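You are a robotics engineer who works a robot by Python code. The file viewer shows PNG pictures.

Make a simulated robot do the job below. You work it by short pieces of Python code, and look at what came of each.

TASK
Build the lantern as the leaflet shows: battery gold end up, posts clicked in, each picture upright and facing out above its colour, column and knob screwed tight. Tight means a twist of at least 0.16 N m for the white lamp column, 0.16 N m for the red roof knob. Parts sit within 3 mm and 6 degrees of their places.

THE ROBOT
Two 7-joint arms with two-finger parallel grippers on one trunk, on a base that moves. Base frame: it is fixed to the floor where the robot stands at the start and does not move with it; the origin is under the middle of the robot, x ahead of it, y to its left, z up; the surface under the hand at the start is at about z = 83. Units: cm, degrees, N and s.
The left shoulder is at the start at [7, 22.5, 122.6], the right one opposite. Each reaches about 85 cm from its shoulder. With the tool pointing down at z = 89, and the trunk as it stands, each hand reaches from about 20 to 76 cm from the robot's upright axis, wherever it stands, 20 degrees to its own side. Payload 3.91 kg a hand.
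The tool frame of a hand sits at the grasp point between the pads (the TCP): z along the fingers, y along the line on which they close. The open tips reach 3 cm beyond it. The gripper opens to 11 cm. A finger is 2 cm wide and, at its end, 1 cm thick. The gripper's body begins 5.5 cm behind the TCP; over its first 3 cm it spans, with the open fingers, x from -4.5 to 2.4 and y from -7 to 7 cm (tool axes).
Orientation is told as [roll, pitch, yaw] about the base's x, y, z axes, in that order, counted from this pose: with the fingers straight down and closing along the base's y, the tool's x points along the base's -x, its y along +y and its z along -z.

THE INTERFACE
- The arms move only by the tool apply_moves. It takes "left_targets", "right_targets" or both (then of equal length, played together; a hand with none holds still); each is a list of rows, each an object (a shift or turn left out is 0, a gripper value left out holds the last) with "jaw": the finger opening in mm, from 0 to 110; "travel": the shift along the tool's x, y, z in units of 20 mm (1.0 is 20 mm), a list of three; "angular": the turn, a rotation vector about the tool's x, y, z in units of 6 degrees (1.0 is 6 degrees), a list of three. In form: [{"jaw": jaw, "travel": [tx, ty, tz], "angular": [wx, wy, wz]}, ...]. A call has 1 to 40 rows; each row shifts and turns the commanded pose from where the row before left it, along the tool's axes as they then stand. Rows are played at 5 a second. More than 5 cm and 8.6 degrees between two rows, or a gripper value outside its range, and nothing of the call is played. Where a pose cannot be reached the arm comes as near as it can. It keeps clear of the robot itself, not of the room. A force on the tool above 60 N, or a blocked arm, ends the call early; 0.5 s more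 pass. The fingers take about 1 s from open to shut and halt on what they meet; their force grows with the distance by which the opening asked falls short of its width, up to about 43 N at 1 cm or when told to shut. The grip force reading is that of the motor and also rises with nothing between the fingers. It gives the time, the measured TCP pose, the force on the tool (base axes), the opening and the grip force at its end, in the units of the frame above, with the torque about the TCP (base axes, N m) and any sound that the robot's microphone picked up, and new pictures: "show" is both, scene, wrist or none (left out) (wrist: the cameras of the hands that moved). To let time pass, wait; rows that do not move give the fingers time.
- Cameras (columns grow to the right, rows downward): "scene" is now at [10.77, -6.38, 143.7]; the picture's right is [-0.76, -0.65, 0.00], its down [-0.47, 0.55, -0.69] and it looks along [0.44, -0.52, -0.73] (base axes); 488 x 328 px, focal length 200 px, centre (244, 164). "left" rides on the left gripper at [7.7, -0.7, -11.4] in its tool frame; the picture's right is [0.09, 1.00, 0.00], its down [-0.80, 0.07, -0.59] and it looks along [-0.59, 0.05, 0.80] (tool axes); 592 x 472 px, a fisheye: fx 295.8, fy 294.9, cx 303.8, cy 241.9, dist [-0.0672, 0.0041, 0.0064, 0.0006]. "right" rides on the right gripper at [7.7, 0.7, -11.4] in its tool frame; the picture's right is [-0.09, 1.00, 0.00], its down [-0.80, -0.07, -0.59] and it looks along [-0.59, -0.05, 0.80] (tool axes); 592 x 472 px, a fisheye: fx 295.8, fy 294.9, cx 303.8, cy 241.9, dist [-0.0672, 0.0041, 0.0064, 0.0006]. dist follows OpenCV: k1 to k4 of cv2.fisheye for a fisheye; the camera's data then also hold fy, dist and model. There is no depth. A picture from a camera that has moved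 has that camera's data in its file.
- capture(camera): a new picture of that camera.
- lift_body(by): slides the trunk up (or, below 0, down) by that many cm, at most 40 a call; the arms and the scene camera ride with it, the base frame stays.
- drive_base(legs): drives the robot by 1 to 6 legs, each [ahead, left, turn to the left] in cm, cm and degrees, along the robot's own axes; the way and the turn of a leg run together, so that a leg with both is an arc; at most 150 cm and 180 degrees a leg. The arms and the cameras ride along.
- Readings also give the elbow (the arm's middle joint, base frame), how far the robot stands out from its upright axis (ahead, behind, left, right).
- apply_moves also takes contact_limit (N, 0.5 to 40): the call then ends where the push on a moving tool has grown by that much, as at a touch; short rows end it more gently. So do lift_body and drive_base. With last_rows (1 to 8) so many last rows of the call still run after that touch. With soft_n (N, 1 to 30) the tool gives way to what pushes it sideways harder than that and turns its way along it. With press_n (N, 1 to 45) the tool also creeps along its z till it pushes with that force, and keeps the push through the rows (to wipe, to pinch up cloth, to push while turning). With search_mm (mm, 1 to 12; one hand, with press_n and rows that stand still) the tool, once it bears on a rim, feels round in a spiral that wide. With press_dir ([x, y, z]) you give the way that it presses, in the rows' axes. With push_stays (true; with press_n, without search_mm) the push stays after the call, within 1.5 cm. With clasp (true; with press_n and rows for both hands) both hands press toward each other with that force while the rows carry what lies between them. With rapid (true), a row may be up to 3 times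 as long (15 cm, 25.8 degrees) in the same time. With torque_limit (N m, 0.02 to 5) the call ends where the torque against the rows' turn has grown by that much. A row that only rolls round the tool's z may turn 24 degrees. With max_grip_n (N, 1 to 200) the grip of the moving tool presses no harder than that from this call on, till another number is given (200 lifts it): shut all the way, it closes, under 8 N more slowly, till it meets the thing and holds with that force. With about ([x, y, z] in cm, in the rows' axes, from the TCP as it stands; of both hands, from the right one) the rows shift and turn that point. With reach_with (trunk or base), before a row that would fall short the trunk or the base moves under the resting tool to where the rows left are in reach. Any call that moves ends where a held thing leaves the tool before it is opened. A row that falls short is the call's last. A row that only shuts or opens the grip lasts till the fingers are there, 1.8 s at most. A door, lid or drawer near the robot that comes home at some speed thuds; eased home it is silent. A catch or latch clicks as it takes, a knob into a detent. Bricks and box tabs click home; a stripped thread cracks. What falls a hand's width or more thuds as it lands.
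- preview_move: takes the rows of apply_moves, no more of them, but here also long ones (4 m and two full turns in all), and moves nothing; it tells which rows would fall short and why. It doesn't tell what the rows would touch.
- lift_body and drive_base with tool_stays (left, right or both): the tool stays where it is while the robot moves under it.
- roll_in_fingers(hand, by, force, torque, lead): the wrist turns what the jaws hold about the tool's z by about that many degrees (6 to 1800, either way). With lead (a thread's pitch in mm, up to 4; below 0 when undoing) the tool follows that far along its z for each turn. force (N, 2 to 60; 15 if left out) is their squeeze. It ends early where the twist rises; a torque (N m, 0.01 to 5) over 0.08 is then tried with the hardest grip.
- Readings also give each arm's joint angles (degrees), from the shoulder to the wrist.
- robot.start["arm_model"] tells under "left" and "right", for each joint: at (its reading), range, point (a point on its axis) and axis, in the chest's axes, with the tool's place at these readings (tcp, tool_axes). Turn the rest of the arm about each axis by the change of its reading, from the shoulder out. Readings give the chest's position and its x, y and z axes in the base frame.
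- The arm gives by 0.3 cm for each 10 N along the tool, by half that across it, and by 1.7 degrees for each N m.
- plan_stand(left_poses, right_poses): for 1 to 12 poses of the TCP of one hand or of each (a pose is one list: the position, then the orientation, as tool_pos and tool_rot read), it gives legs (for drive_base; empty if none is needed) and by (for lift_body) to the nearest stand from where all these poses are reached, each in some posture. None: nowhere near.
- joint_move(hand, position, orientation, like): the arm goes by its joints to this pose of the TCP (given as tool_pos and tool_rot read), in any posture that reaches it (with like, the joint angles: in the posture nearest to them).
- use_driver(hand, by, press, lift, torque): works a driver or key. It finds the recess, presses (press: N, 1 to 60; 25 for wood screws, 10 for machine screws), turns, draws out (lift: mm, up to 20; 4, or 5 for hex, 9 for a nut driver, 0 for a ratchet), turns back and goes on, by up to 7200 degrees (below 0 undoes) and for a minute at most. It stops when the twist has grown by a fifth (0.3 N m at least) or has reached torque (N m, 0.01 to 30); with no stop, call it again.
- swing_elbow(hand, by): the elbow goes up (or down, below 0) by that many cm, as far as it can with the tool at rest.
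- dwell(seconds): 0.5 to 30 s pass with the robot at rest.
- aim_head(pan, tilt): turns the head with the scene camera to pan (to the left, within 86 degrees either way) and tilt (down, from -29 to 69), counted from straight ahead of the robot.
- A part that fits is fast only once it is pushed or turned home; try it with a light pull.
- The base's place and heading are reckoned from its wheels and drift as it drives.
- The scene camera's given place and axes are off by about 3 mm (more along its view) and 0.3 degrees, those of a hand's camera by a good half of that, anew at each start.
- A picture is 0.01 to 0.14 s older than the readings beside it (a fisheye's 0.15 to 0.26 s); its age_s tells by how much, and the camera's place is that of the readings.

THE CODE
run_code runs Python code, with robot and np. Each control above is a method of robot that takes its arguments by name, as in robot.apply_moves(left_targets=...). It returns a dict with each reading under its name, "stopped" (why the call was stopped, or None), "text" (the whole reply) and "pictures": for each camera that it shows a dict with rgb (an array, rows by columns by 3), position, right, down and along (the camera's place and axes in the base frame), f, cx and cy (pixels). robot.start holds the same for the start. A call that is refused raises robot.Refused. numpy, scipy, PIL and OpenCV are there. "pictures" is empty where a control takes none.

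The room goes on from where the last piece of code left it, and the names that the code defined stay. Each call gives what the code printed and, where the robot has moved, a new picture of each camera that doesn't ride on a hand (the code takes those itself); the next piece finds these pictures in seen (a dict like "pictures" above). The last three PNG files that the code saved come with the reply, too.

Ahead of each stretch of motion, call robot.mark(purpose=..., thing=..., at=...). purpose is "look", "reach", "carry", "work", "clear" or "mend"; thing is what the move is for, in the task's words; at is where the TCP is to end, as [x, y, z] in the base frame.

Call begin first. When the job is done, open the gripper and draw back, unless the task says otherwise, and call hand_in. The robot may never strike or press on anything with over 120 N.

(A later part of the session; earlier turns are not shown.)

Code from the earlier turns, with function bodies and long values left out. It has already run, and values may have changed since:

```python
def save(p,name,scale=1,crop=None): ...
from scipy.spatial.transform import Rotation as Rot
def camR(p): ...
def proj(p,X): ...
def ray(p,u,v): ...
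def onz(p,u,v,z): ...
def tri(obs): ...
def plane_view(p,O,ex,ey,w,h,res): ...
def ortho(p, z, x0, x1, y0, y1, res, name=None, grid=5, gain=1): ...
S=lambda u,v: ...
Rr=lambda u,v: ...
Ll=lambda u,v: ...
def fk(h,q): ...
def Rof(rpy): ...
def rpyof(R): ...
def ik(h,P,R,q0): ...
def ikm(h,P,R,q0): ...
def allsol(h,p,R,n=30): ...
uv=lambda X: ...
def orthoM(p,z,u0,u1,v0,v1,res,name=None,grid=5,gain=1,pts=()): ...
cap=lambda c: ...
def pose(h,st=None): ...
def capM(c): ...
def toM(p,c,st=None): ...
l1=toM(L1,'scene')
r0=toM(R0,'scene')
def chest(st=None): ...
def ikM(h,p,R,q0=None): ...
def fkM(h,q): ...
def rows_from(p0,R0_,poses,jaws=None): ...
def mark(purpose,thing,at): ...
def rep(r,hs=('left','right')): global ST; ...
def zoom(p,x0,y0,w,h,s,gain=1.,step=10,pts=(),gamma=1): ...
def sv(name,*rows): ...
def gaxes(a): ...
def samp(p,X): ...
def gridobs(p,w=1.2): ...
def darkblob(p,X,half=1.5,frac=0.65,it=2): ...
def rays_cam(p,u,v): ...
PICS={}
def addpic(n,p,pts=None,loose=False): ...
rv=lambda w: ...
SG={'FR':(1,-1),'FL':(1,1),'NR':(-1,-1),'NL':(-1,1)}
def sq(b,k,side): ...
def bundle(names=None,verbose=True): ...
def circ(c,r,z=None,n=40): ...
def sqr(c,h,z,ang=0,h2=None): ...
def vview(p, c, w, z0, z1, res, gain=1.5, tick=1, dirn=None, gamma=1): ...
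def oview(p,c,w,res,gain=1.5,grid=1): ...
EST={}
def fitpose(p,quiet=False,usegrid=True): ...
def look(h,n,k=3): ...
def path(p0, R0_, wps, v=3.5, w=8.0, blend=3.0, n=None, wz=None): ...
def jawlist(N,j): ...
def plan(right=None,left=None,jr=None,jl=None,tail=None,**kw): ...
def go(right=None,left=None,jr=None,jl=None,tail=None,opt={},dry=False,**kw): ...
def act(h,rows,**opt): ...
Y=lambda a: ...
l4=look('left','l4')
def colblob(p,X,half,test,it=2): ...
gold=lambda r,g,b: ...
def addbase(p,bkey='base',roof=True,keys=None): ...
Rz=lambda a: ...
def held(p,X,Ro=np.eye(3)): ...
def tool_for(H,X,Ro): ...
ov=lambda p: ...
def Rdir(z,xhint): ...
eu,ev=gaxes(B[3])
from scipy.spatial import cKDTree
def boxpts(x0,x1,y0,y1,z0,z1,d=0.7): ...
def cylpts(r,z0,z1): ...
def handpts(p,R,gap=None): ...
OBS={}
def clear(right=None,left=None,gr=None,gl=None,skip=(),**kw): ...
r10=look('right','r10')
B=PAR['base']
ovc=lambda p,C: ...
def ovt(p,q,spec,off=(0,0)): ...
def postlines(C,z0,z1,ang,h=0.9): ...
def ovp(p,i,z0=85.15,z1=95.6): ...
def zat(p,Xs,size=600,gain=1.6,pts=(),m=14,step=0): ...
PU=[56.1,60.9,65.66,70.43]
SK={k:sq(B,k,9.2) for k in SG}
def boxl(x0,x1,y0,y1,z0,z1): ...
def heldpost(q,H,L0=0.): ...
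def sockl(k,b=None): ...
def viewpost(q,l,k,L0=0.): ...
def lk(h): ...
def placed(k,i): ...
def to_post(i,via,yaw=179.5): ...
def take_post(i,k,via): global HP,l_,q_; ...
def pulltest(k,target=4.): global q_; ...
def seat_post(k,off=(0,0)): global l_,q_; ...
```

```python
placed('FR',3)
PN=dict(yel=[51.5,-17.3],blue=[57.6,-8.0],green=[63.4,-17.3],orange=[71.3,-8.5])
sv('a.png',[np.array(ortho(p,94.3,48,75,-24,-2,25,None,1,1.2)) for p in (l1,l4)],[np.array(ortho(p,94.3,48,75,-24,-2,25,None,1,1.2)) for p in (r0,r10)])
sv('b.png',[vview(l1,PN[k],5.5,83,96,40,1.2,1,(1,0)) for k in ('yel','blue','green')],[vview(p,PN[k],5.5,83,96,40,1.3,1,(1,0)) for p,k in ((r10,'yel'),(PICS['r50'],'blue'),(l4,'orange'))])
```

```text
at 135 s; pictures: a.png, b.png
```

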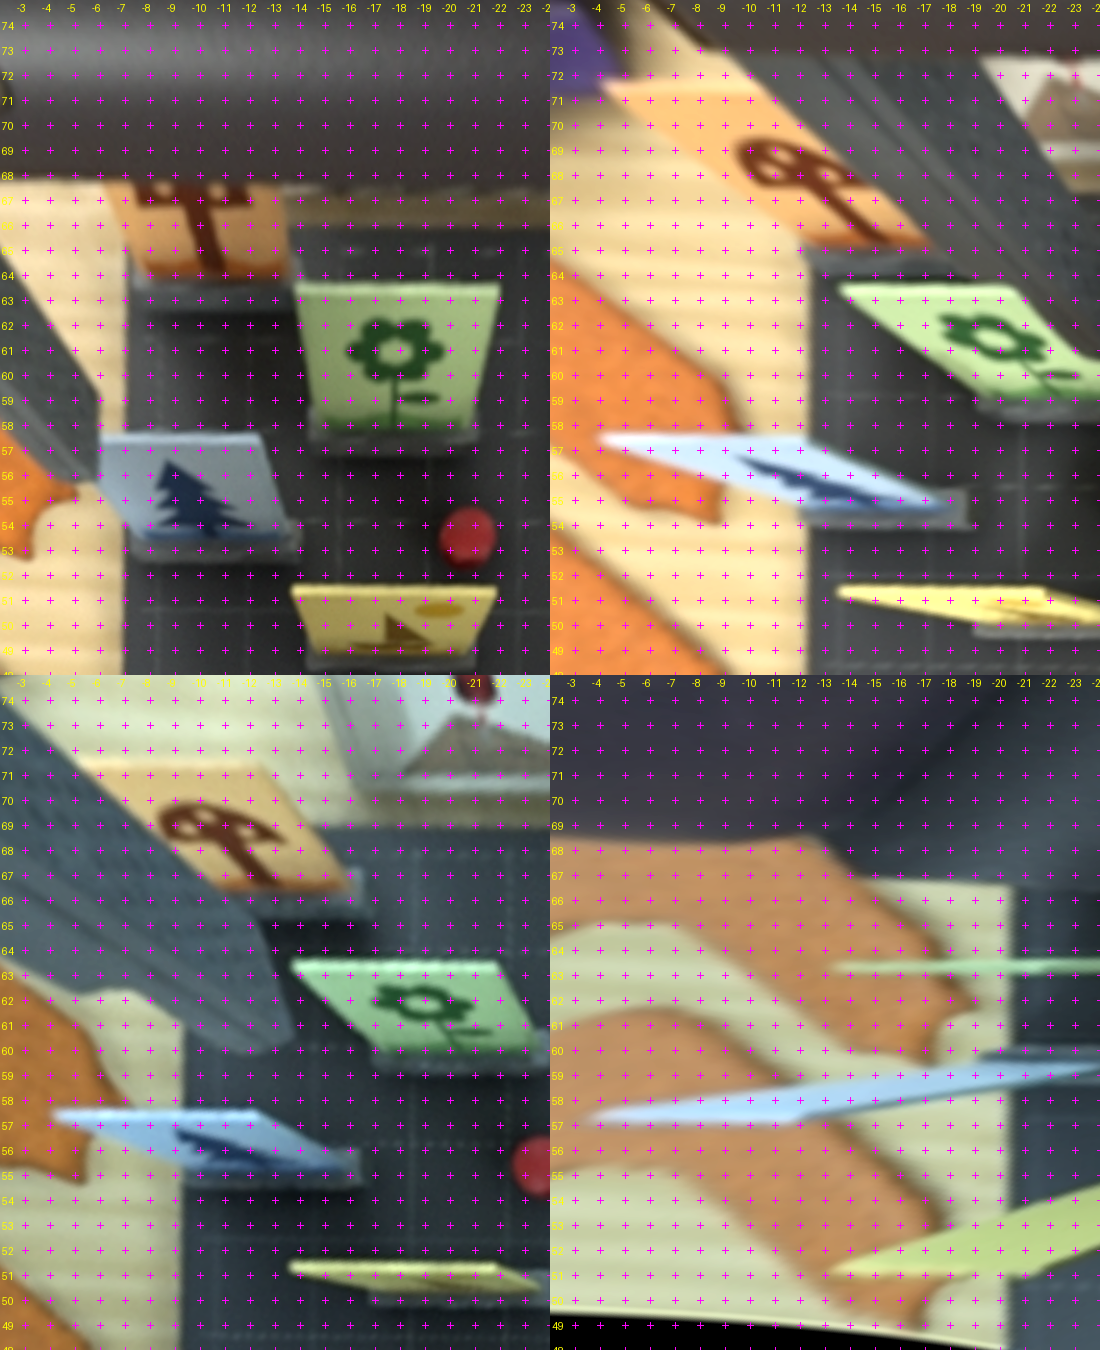

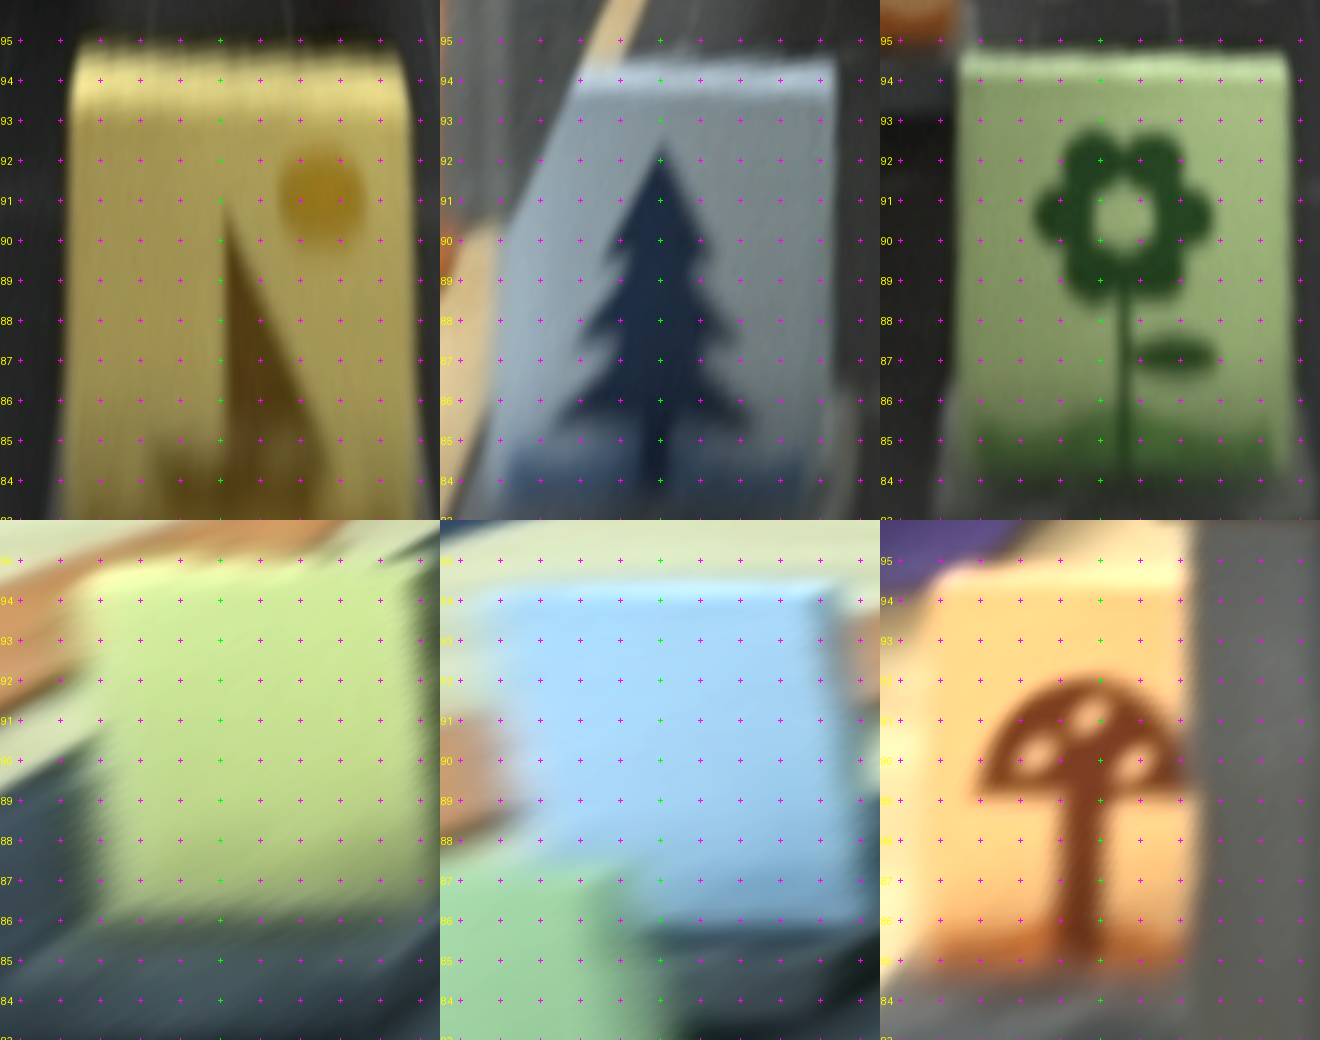

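```python
PN=dict(yel=[51.35,-17.7],blue=[57.45,-8.2],green=[63.4,-17.85],orange=[71.45,-8.4])
for k,(a,b) in PN.items(): OBS[k]=boxpts(-.15,.15,-4.1,4.1,84,94.3)+[a,b,0]
mark('clear','post',EST['right'][0]); act('right',[{'jaw':31}]); lk('right')
pr,Rr_=EST['right']; pl,Rl=EST['left']
WR=[(pr+[0,0,7],Rr_),([51,-68,107],Y(180))]
WL=[(pl+ev*3+[0,0,5],Rl),([47,-27,101],Rof([0,-22,-87])),(PN['yel']+[101.5],Y(-90.5)),(PN['yel']+[99],Y(-90.5))]
clear(WR,WL,v=3,blend=2)
mark('reach','yellow picture',WL[-1][0])
go(WR,WL,jl=[(0.4,20)],v=3,blend=2)
l_=lk('left'); q_=lk('right'); save(l_,'a.png',2); save(q_,'b.png',2)
```

```text
right p [ 51.63 -48.61  96.44] rpy [  -0.2   -0.1 -173.3] F [0.1 0.7 0.3] T [ 0.   -0.01  0.  ] gap 3.15 gf 0.1 q [ 114   32 -121  105  -68   16  -27]
t 137.1 stopped: None ["right joints allow a turn about the tool's z of: [200.0, -150.0]"]
r57 23 grid obs
r57 est [ 51.7  -48.67  96.46] [  -0.18    0.04 -173.2 ] read [ 51.63 -48.61  96.44] n 23 cmd [ 51.62 -48.72  96.43]
clearances of 12 {'hands': (9.1, 0), 'r:col': (3.0, 0), 'r:FR': (0.7, 1), 'l:yel': (2.3, 11), 'l:block': (3.1, 0), 'l:col': (2.8, 0), 'l:NL': (1.4, 1), 'l:FL': (1.0, 0)}
right qmin [ 116.   30. -139.  101.  -79.   18.  -52.    0.] qmax [ 141.   52. -123.  106.  -67.   27.  -27.    0.]
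left qmin [  63.   34. -125.  107.  -68.   -4.   65.    0.] qmax [124.  49. -79. 119. -25.  22.  79.   0.]
12 rows; every row is in reach
right p [ 51.05 -68.06 107.11] rpy [  -0.5   -0.2 -179.4] F [ 0.4 -0.5 -0.1] T [ 0.03 -0.01  0.03] gap 3.15 gf 0.0 q [ 140   54 -136  102  -81   26  -53]
left p [ 51.34 -17.64  98.65] rpy [ -0.1   0.4 -90.6] F [-0.1 -0.  -0.2] T [-0.01  0.01 -0.06] gap 2.04 gf 0.1 q [ 123   34 -128  109  -65   20   71]
t 140.5 stopped: None ["left joints allow a turn about the tool's z of: [250.0, -100.0]", "right joints allow a turn about the tool's z of: [220.0, -120.0]"]
l58 22 grid obs
l58 est [ 51.42 -17.72  98.63] [  0.05   0.43 -90.44] read [ 51.34 -17.64  98.65] n 22 cmd [ 51.35 -17.7   99.  ]
r59 37 grid obs
r59 est [ 51.21 -68.14 107.12] [  -0.23   -0.13 -179.4 ] read [ 51.05 -68.06 107.11] n 37 cmd [ 51. -68. 107.]
at 141 s; pictures: scene, a.png, b.png
```

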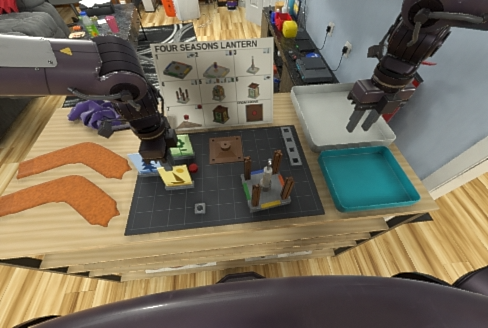

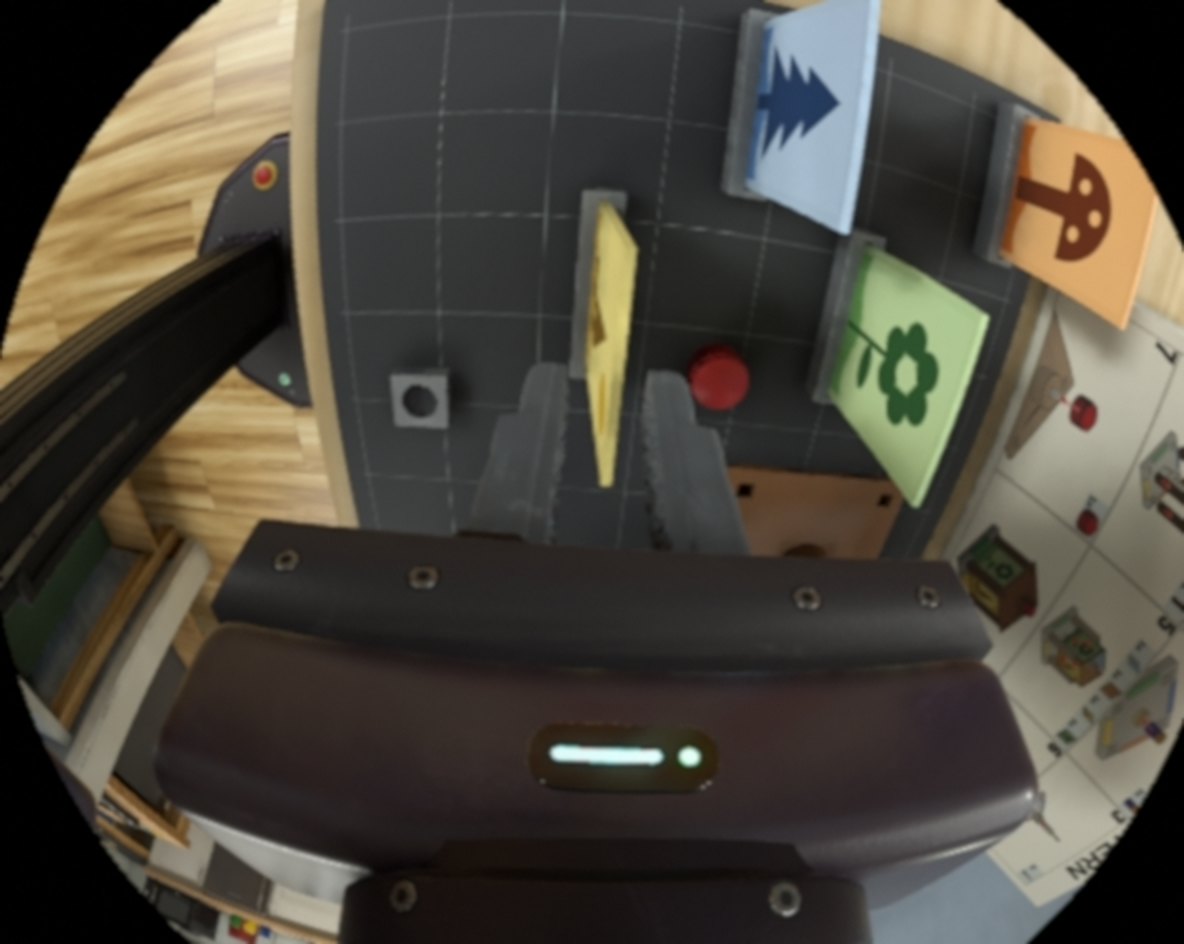

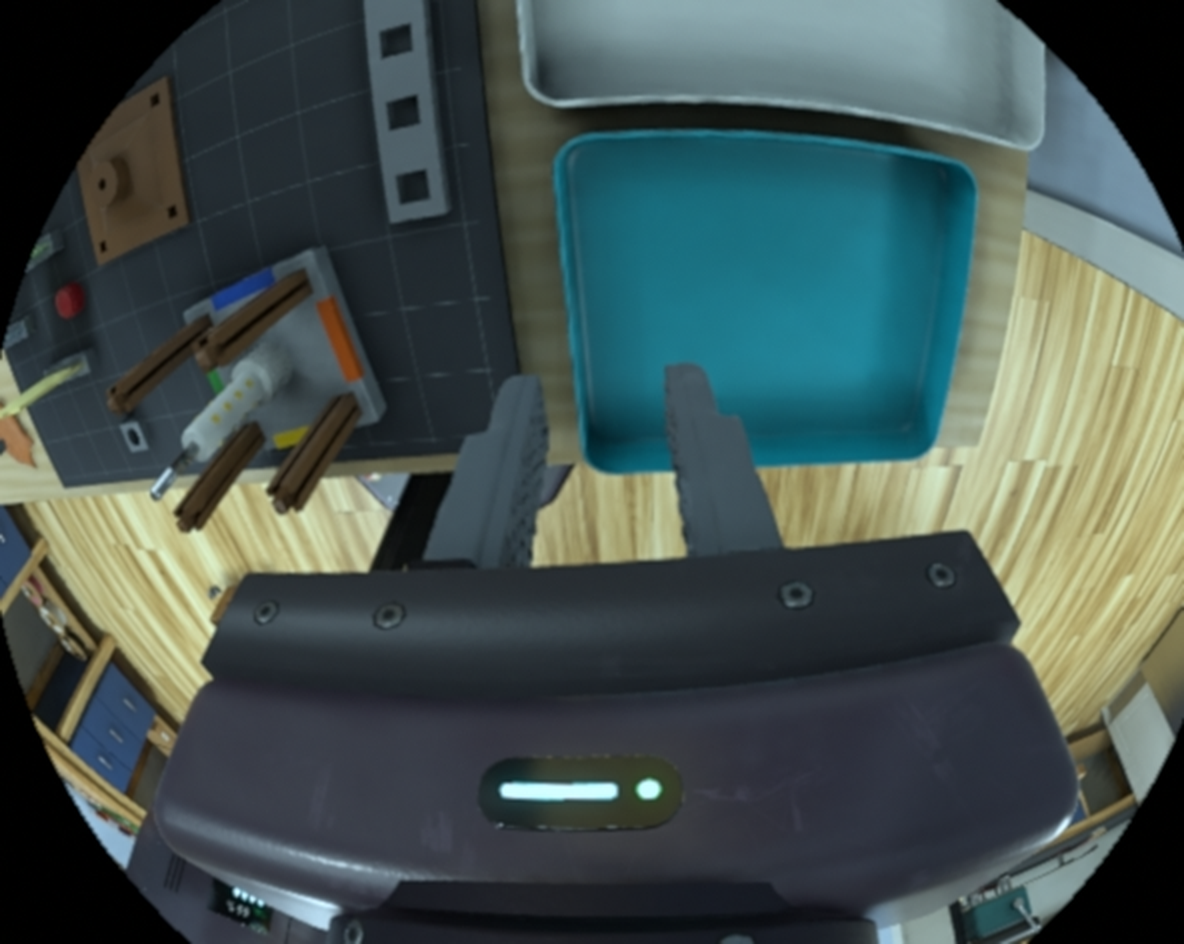

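```python
l58=l_; r59=q_
PH=10.06; PBZ=84.24
def panl(C,Ro): return [np.array(C)+l@Ro.T for l in boxl(-.15,.15,-4.1,4.1,0,PH)]
def ovn(p,k): return [proj(p,l) for l in panl(PN[k]+[PBZ],Rz(-0.5))]
def shown(p,k,size=560): 
    return zat(p,np.vstack(panl(PN[k]+[PBZ],Rz(-0.5))),size,1.0,ovn(p,k),8)
sv('a.png',[shown(l58,'yel'),shown(l58,'green')],[shown(l58,'blue'),shown(l58,'orange')])
sv('b.png',[np.array(ortho(p,94.3,49,66,-23,-12.5,55,None,1,1)) for p in (l58,l1)])
# leaflet
tl_=np.array([17,0,25.]); tl_/=np.linalg.norm(tl_)
ims=[plane_view(p,np.array([76.5,-9,84.])+tl_*32,[0,-1,0],-tl_,48,33,22) for p in (l58,PICS['r50'])]
sv('c.png',[ims[0]],[ims[1]])
```

```text
at 141 s; pictures: a.png, b.png, c.png
```

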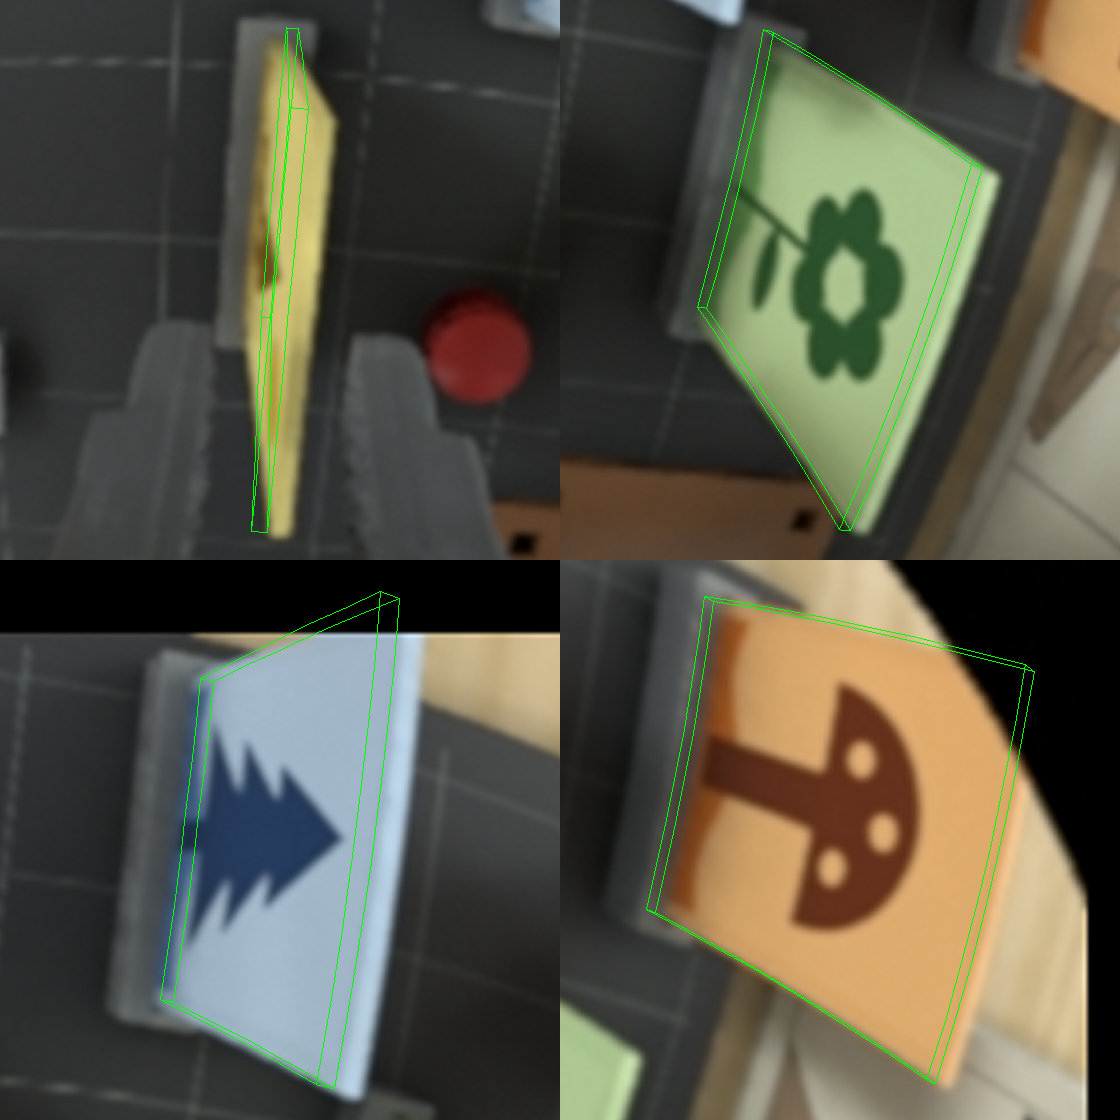

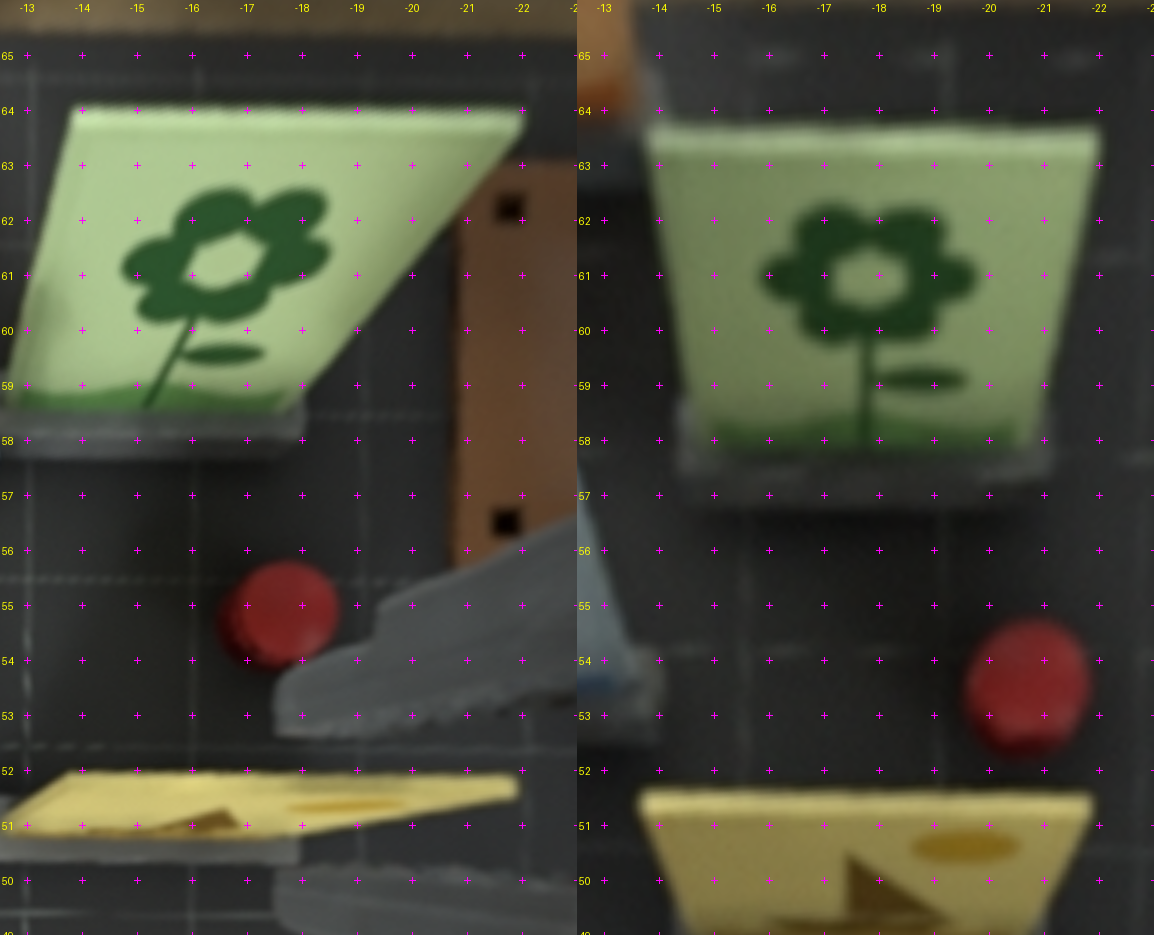

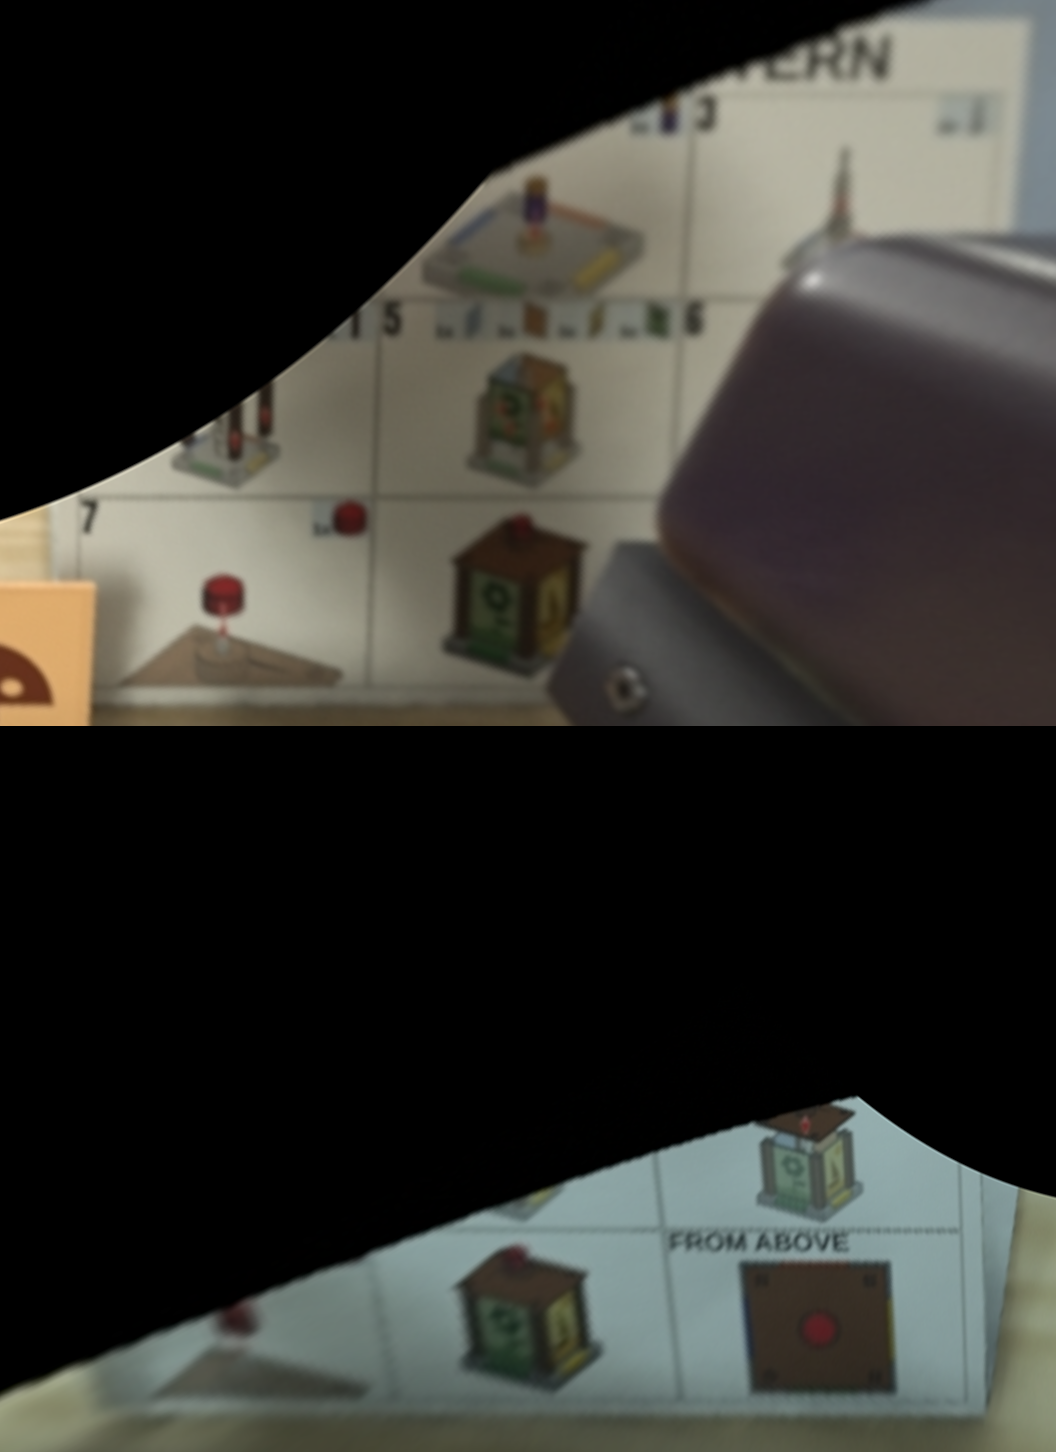

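```python
sv('a.png',[np.array(ortho(p,85.2,48,74,-24,-2,27,None,1,1.6)) for p in (l58,l1)],[np.array(ortho(p,85.2,48,74,-24,-2,27,None,1,1.6)) for p in (PICS['r50'],PICS['r32'])])
sv('b.png',[vview(PICS[n],(57.4,-21.9),9,83,96,30,1.3,1,(0,1)) for n in ('r10','r17')],[vview(PICS[n],(57.4,-21.9),9,83,96,30,1.3,1,(0,1)) for n in ('r43','r51')],[vview(PICS[n],(57.4,-21.9),9,83,96,30,1.3,1,(0,1)) for n in ('r3','r57')])
```

```text
at 141 s; pictures: a.png, b.png
```

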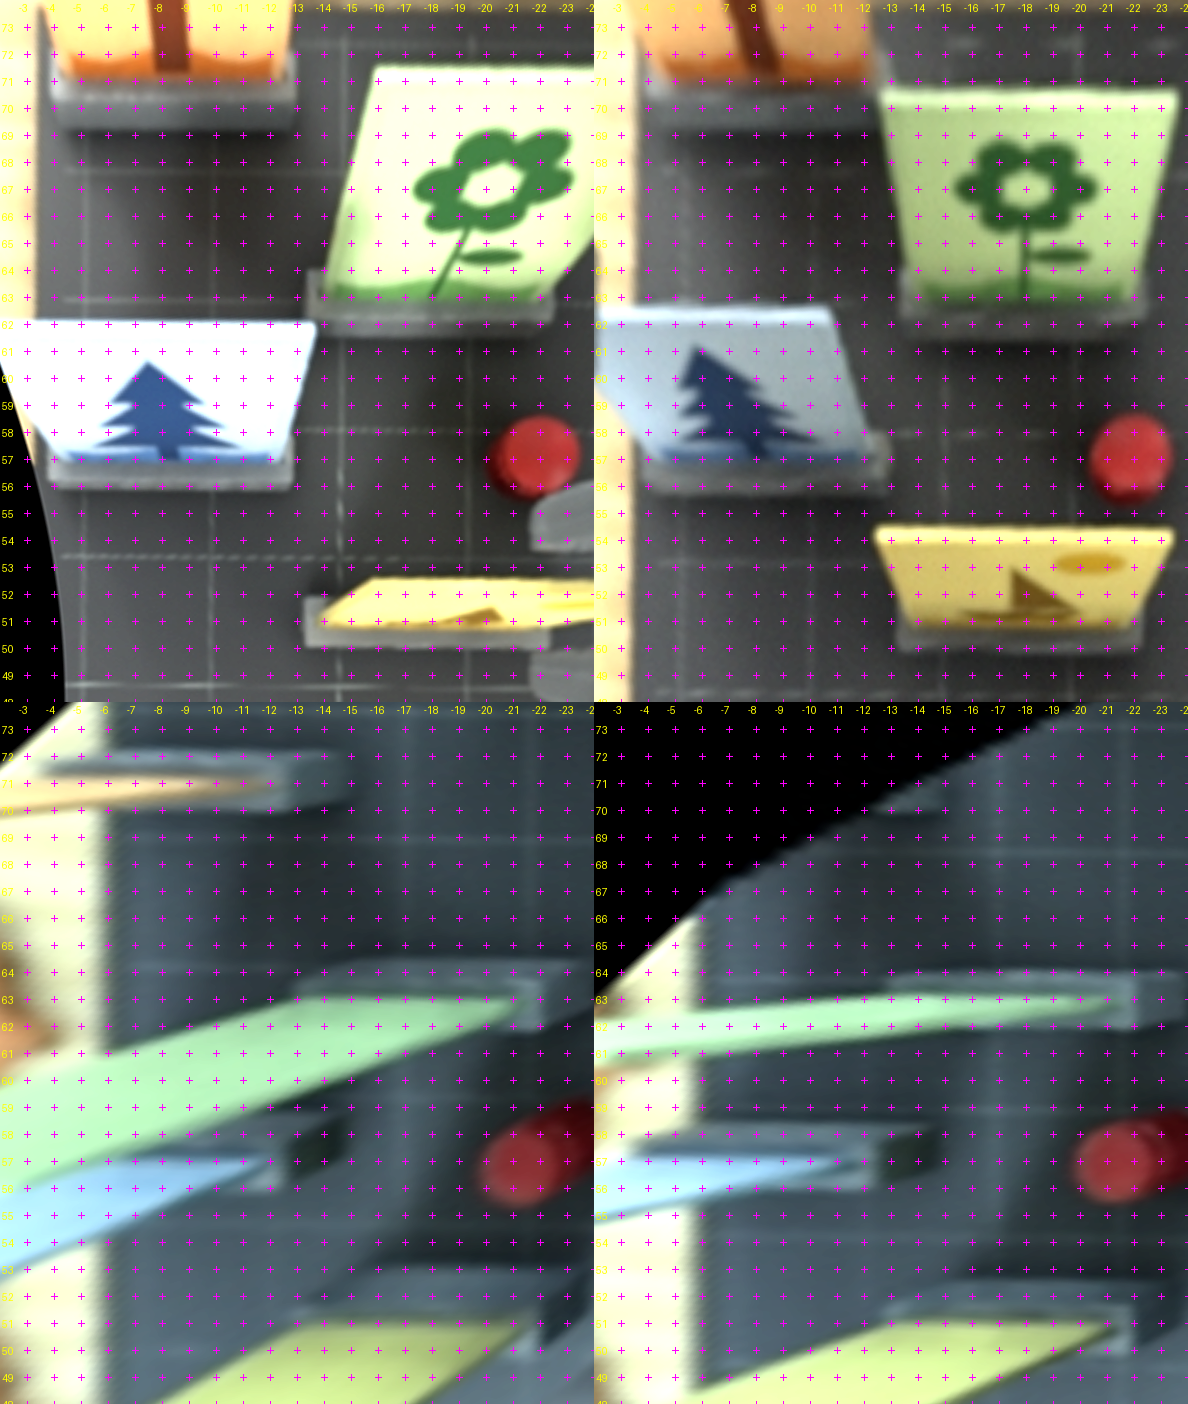

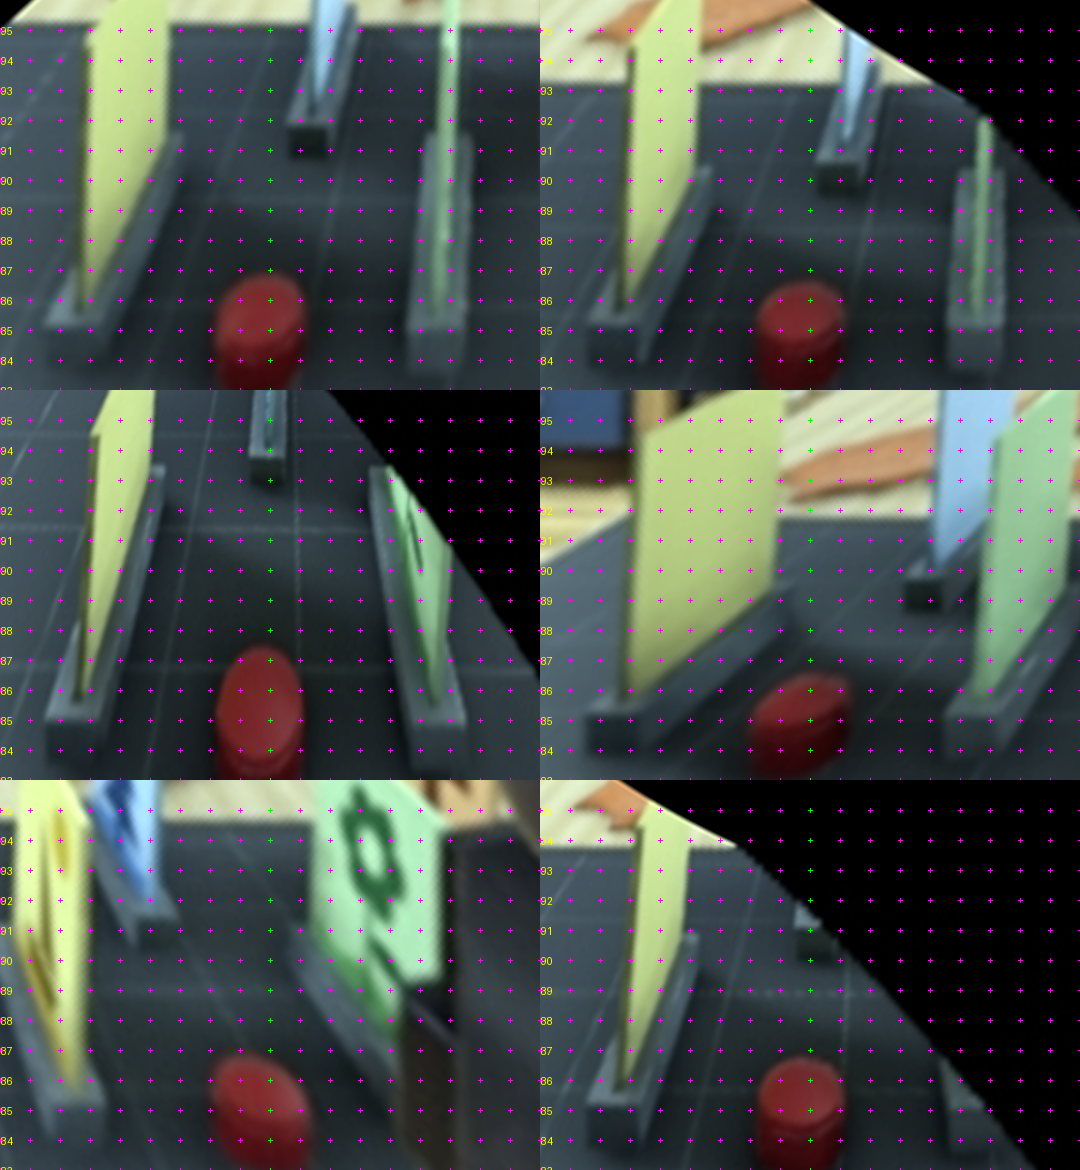

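```python
PN=dict(yel=[50.97,-17.85],blue=[57.06,-8.3],green=[62.97,-17.95],orange=[71.06,-8.43]); PH=10.18
TP=np.array(PN['yel']+[94.9])+[0.05,0,0]; mark('reach','yellow picture',TP)
go(left=[(TP+[0.25,0,2],Y(-90.5)),(TP,Y(-90.5))],v=1.6,blend=1,tail={'left':[{'jaw':0}]},opt=dict(max_grip_n=25))
g=lk('left'); sv('a.png',[shown(g,'yel',800)]); save(g,'b.png',2)
```

```text
5 rows; every row is in reach
left p [ 51.   -17.73  94.89] rpy [ -0.4   0.2 -90.9] F [-0.5 -0.8  2.1] T [-0.03  0.03  0.02] gap 0.21 gf 26.1 q [ 116   35 -126  108  -65   14   69]
t 143.4 stopped: None ["left joints allow a turn about the tool's z of: [250.0, -110.0]"]
l60 23 grid obs
l60 est [ 51.04 -17.75  94.96] [ -0.31   0.16 -90.91] read [ 51.   -17.73  94.89] n 23 cmd [ 51.02 -17.85  94.9 ]
at 143 s; pictures: scene, a.png, b.png
```

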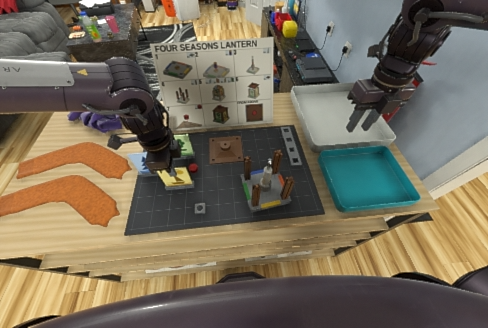

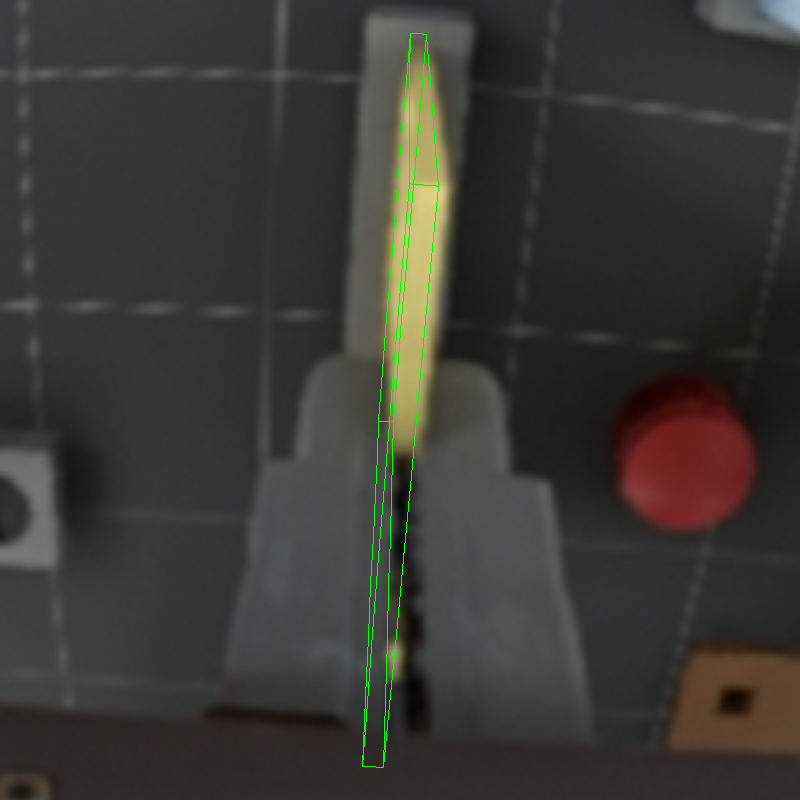

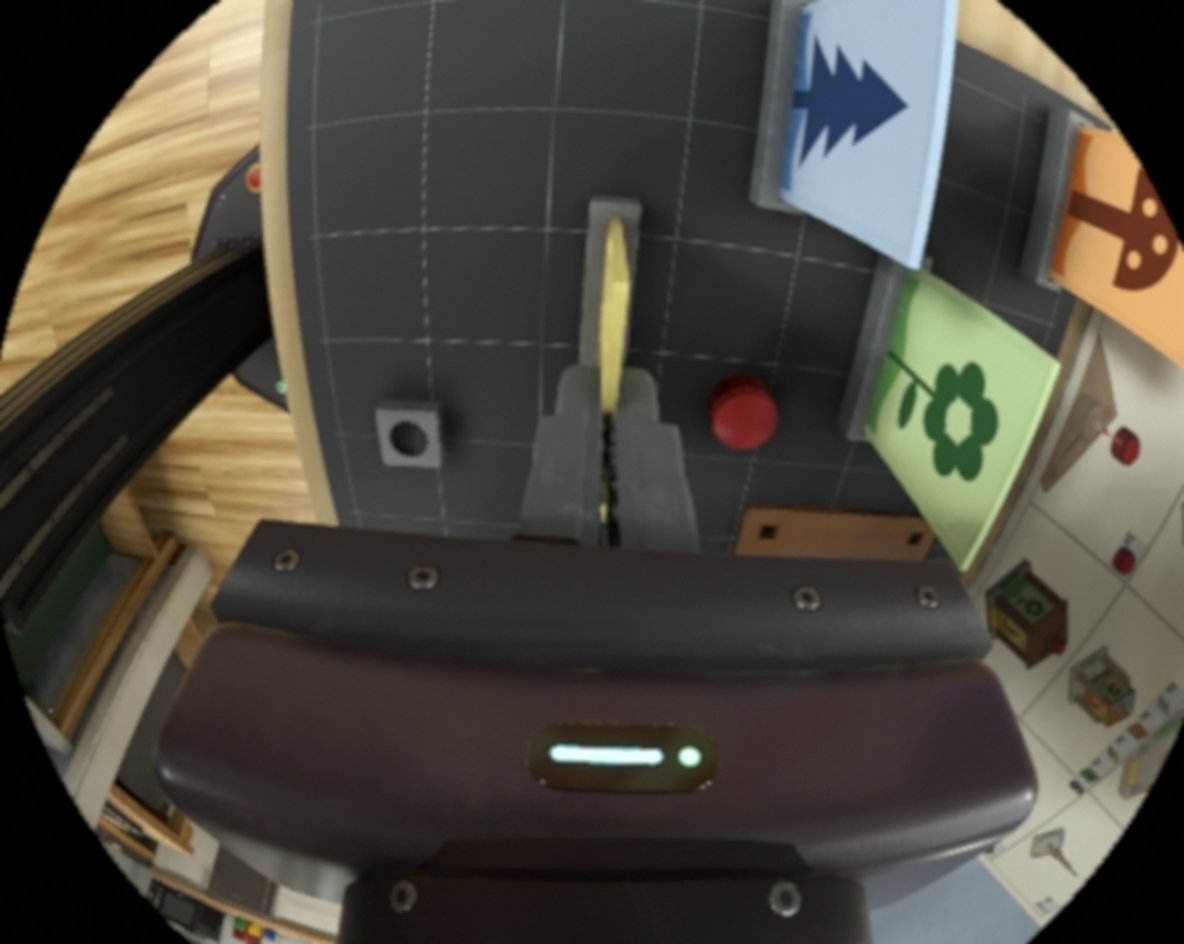

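```python
eu,ev=gaxes(B[3]); ZS=96.25
SIDE=dict(yel=(B[:3]-4.6*eu,B[3]),green=(B[:3]+4.6*ev,B[3]-90),blue=(B[:3]+4.6*eu,B[3]-180),orange=(B[:3]-4.6*ev,B[3]+90))
def heldpanel(g,k):
    t,R=held(g,PN[k]+[PBZ],Rz(-0.5)); sg=np.sign(R[1,0]); x=np.array([0,sg,0.]); z=R[:,2]-x*(R[:,2]@x); z/=np.linalg.norm(z)
    t[1]=0; print('in hand',t.round(2),z.round(4)); return t,np.array([x,np.cross(z,x),z]).T
def clearobj(h,W,H,pts,skip=(),**kw):
    T={k:cKDTree(v) for k,v in OBS.items() if k not in skip}; out={}
    for i,(p,R) in enumerate(path(*EST[h],W,**dict(kw,n=40))):
        X=p+R@H[0]+pts@(R@H[1]).T
        for k,t in T.items():
            d=t.query(X,distance_upper_bound=4)[0].min()
            if d<out.get(k,(4,))[0]: out[k]=(round(float(d),1),i)
    print('held clear',out)
PPTS=boxpts(-.15,.15,-4.1,4.1,0,PH)
def at_side(k,z,d=(0,0,0)): return tool_for(HN,np.r_[SIDE[k][0][:2],z]+d,Rz(SIDE[k][1]))
def posttop(k):
    c=SK[k]; return [sqr(c,.9,ZS,B[3]),sqr(c,.9,ZS,B[3],.38),sqr(c,.38,ZS,B[3],.9)]
def viewpanel(l,q,k):
    C=l['ep']+l['eR']@HN[0]; Ro_=l['eR']@HN[1]; Rs=Rz(SIDE[k][1])
    print('panel foot (normal, along, z)',(Rs.T@(C-SIDE[k][0])).round(2),'lean',Rot.from_matrix(Rs.T@Ro_).as_rotvec(degrees=True).round(2))
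    ls=panl(C,Ro_)+sum([posttop(j) for j in SG],[])
    bb=[np.r_[SIDE[k][0][:2],ZS]+Rs@[a,b,0] for a in (-1,1) for b in (-5.5,5.5)]
    sv('a.png',[zat(p,bb,600,1.3,(),10) for p in (l,q)],[zat(p,bb,600,1.3,[proj(p,x) for x in ls],10) for p in (l,q)])
def carry_panel(k,W):
    global l_,q_
    kw=dict(v=3.2,w=8,blend=[5]*(len(W)-2)+[1.5])
    clear(left=W,skip=(k,),**kw); clearobj('left',W,HN,PPTS,(k,),**kw)
    mark('carry',NAME[k],W[-1][0]); go(left=W,**kw)
    l_=lk('left'); q_=lk('right'); viewpanel(l_,q_,k)
NAME=dict(yel='yellow picture',green='green picture',blue='blue picture',orange='orange picture')
HN=heldpanel(g,'yel'); pl,Rl=EST['left']
W=[(pl+[0,0,10],Rl),at_side('yel',99.8,ev*12+[2,0,0]),at_side('yel',99.8),at_side('yel',97.5)]
carry_panel('yel',W); save(l_,'b.png',2)
```

```text
in hand [-0.13  0.   10.72] [ 0.0028  0.     -1.    ]
clearances of 15 {'hands': (13.4, 13)}
left qmin [ 116.   -7. -125.   94.  -68.   15.   68.    0.] qmax [ 138.   35. -109.  113.  -61.   43.  113.    0.]
held clear {'NL': (0.4, 39), 'col': (3.4, 32), 'NR': (0.4, 39)}
15 rows; every row is in reach
left p [ 41.86 -45.29 108.06] rpy [ -0.1   0.2 -82.7] F [ 0.3 -0.4 -0.6] T [-0.03 -0.02  0.03] gap 0.21 gf 26.3 q [ 129   -6 -105   95  -67   37  111]
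t 147.2 stopped: None ["left joints allow a turn about the tool's z of: [180.0, -60.0]"]
l61 29 grid obs
l61 est [ 42.   -45.22 108.06] [  0.07   0.26 -82.63] read [ 41.86 -45.29 108.06] n 29 cmd [ 42.   -45.15 108.22]
r62 34 grid obs
r62 est [ 51.15 -68.18 107.04] [  -0.48   -0.08 -179.43] read [ 50.97 -68.09 107.01] n 34 cmd [ 51.21 -68.14 107.12]
panel foot (normal, along, z) [ 0.   -0.06 11.41] lean [ 0.1  -0.07  0.13]
at 147 s; pictures: scene, a.png, b.png
```

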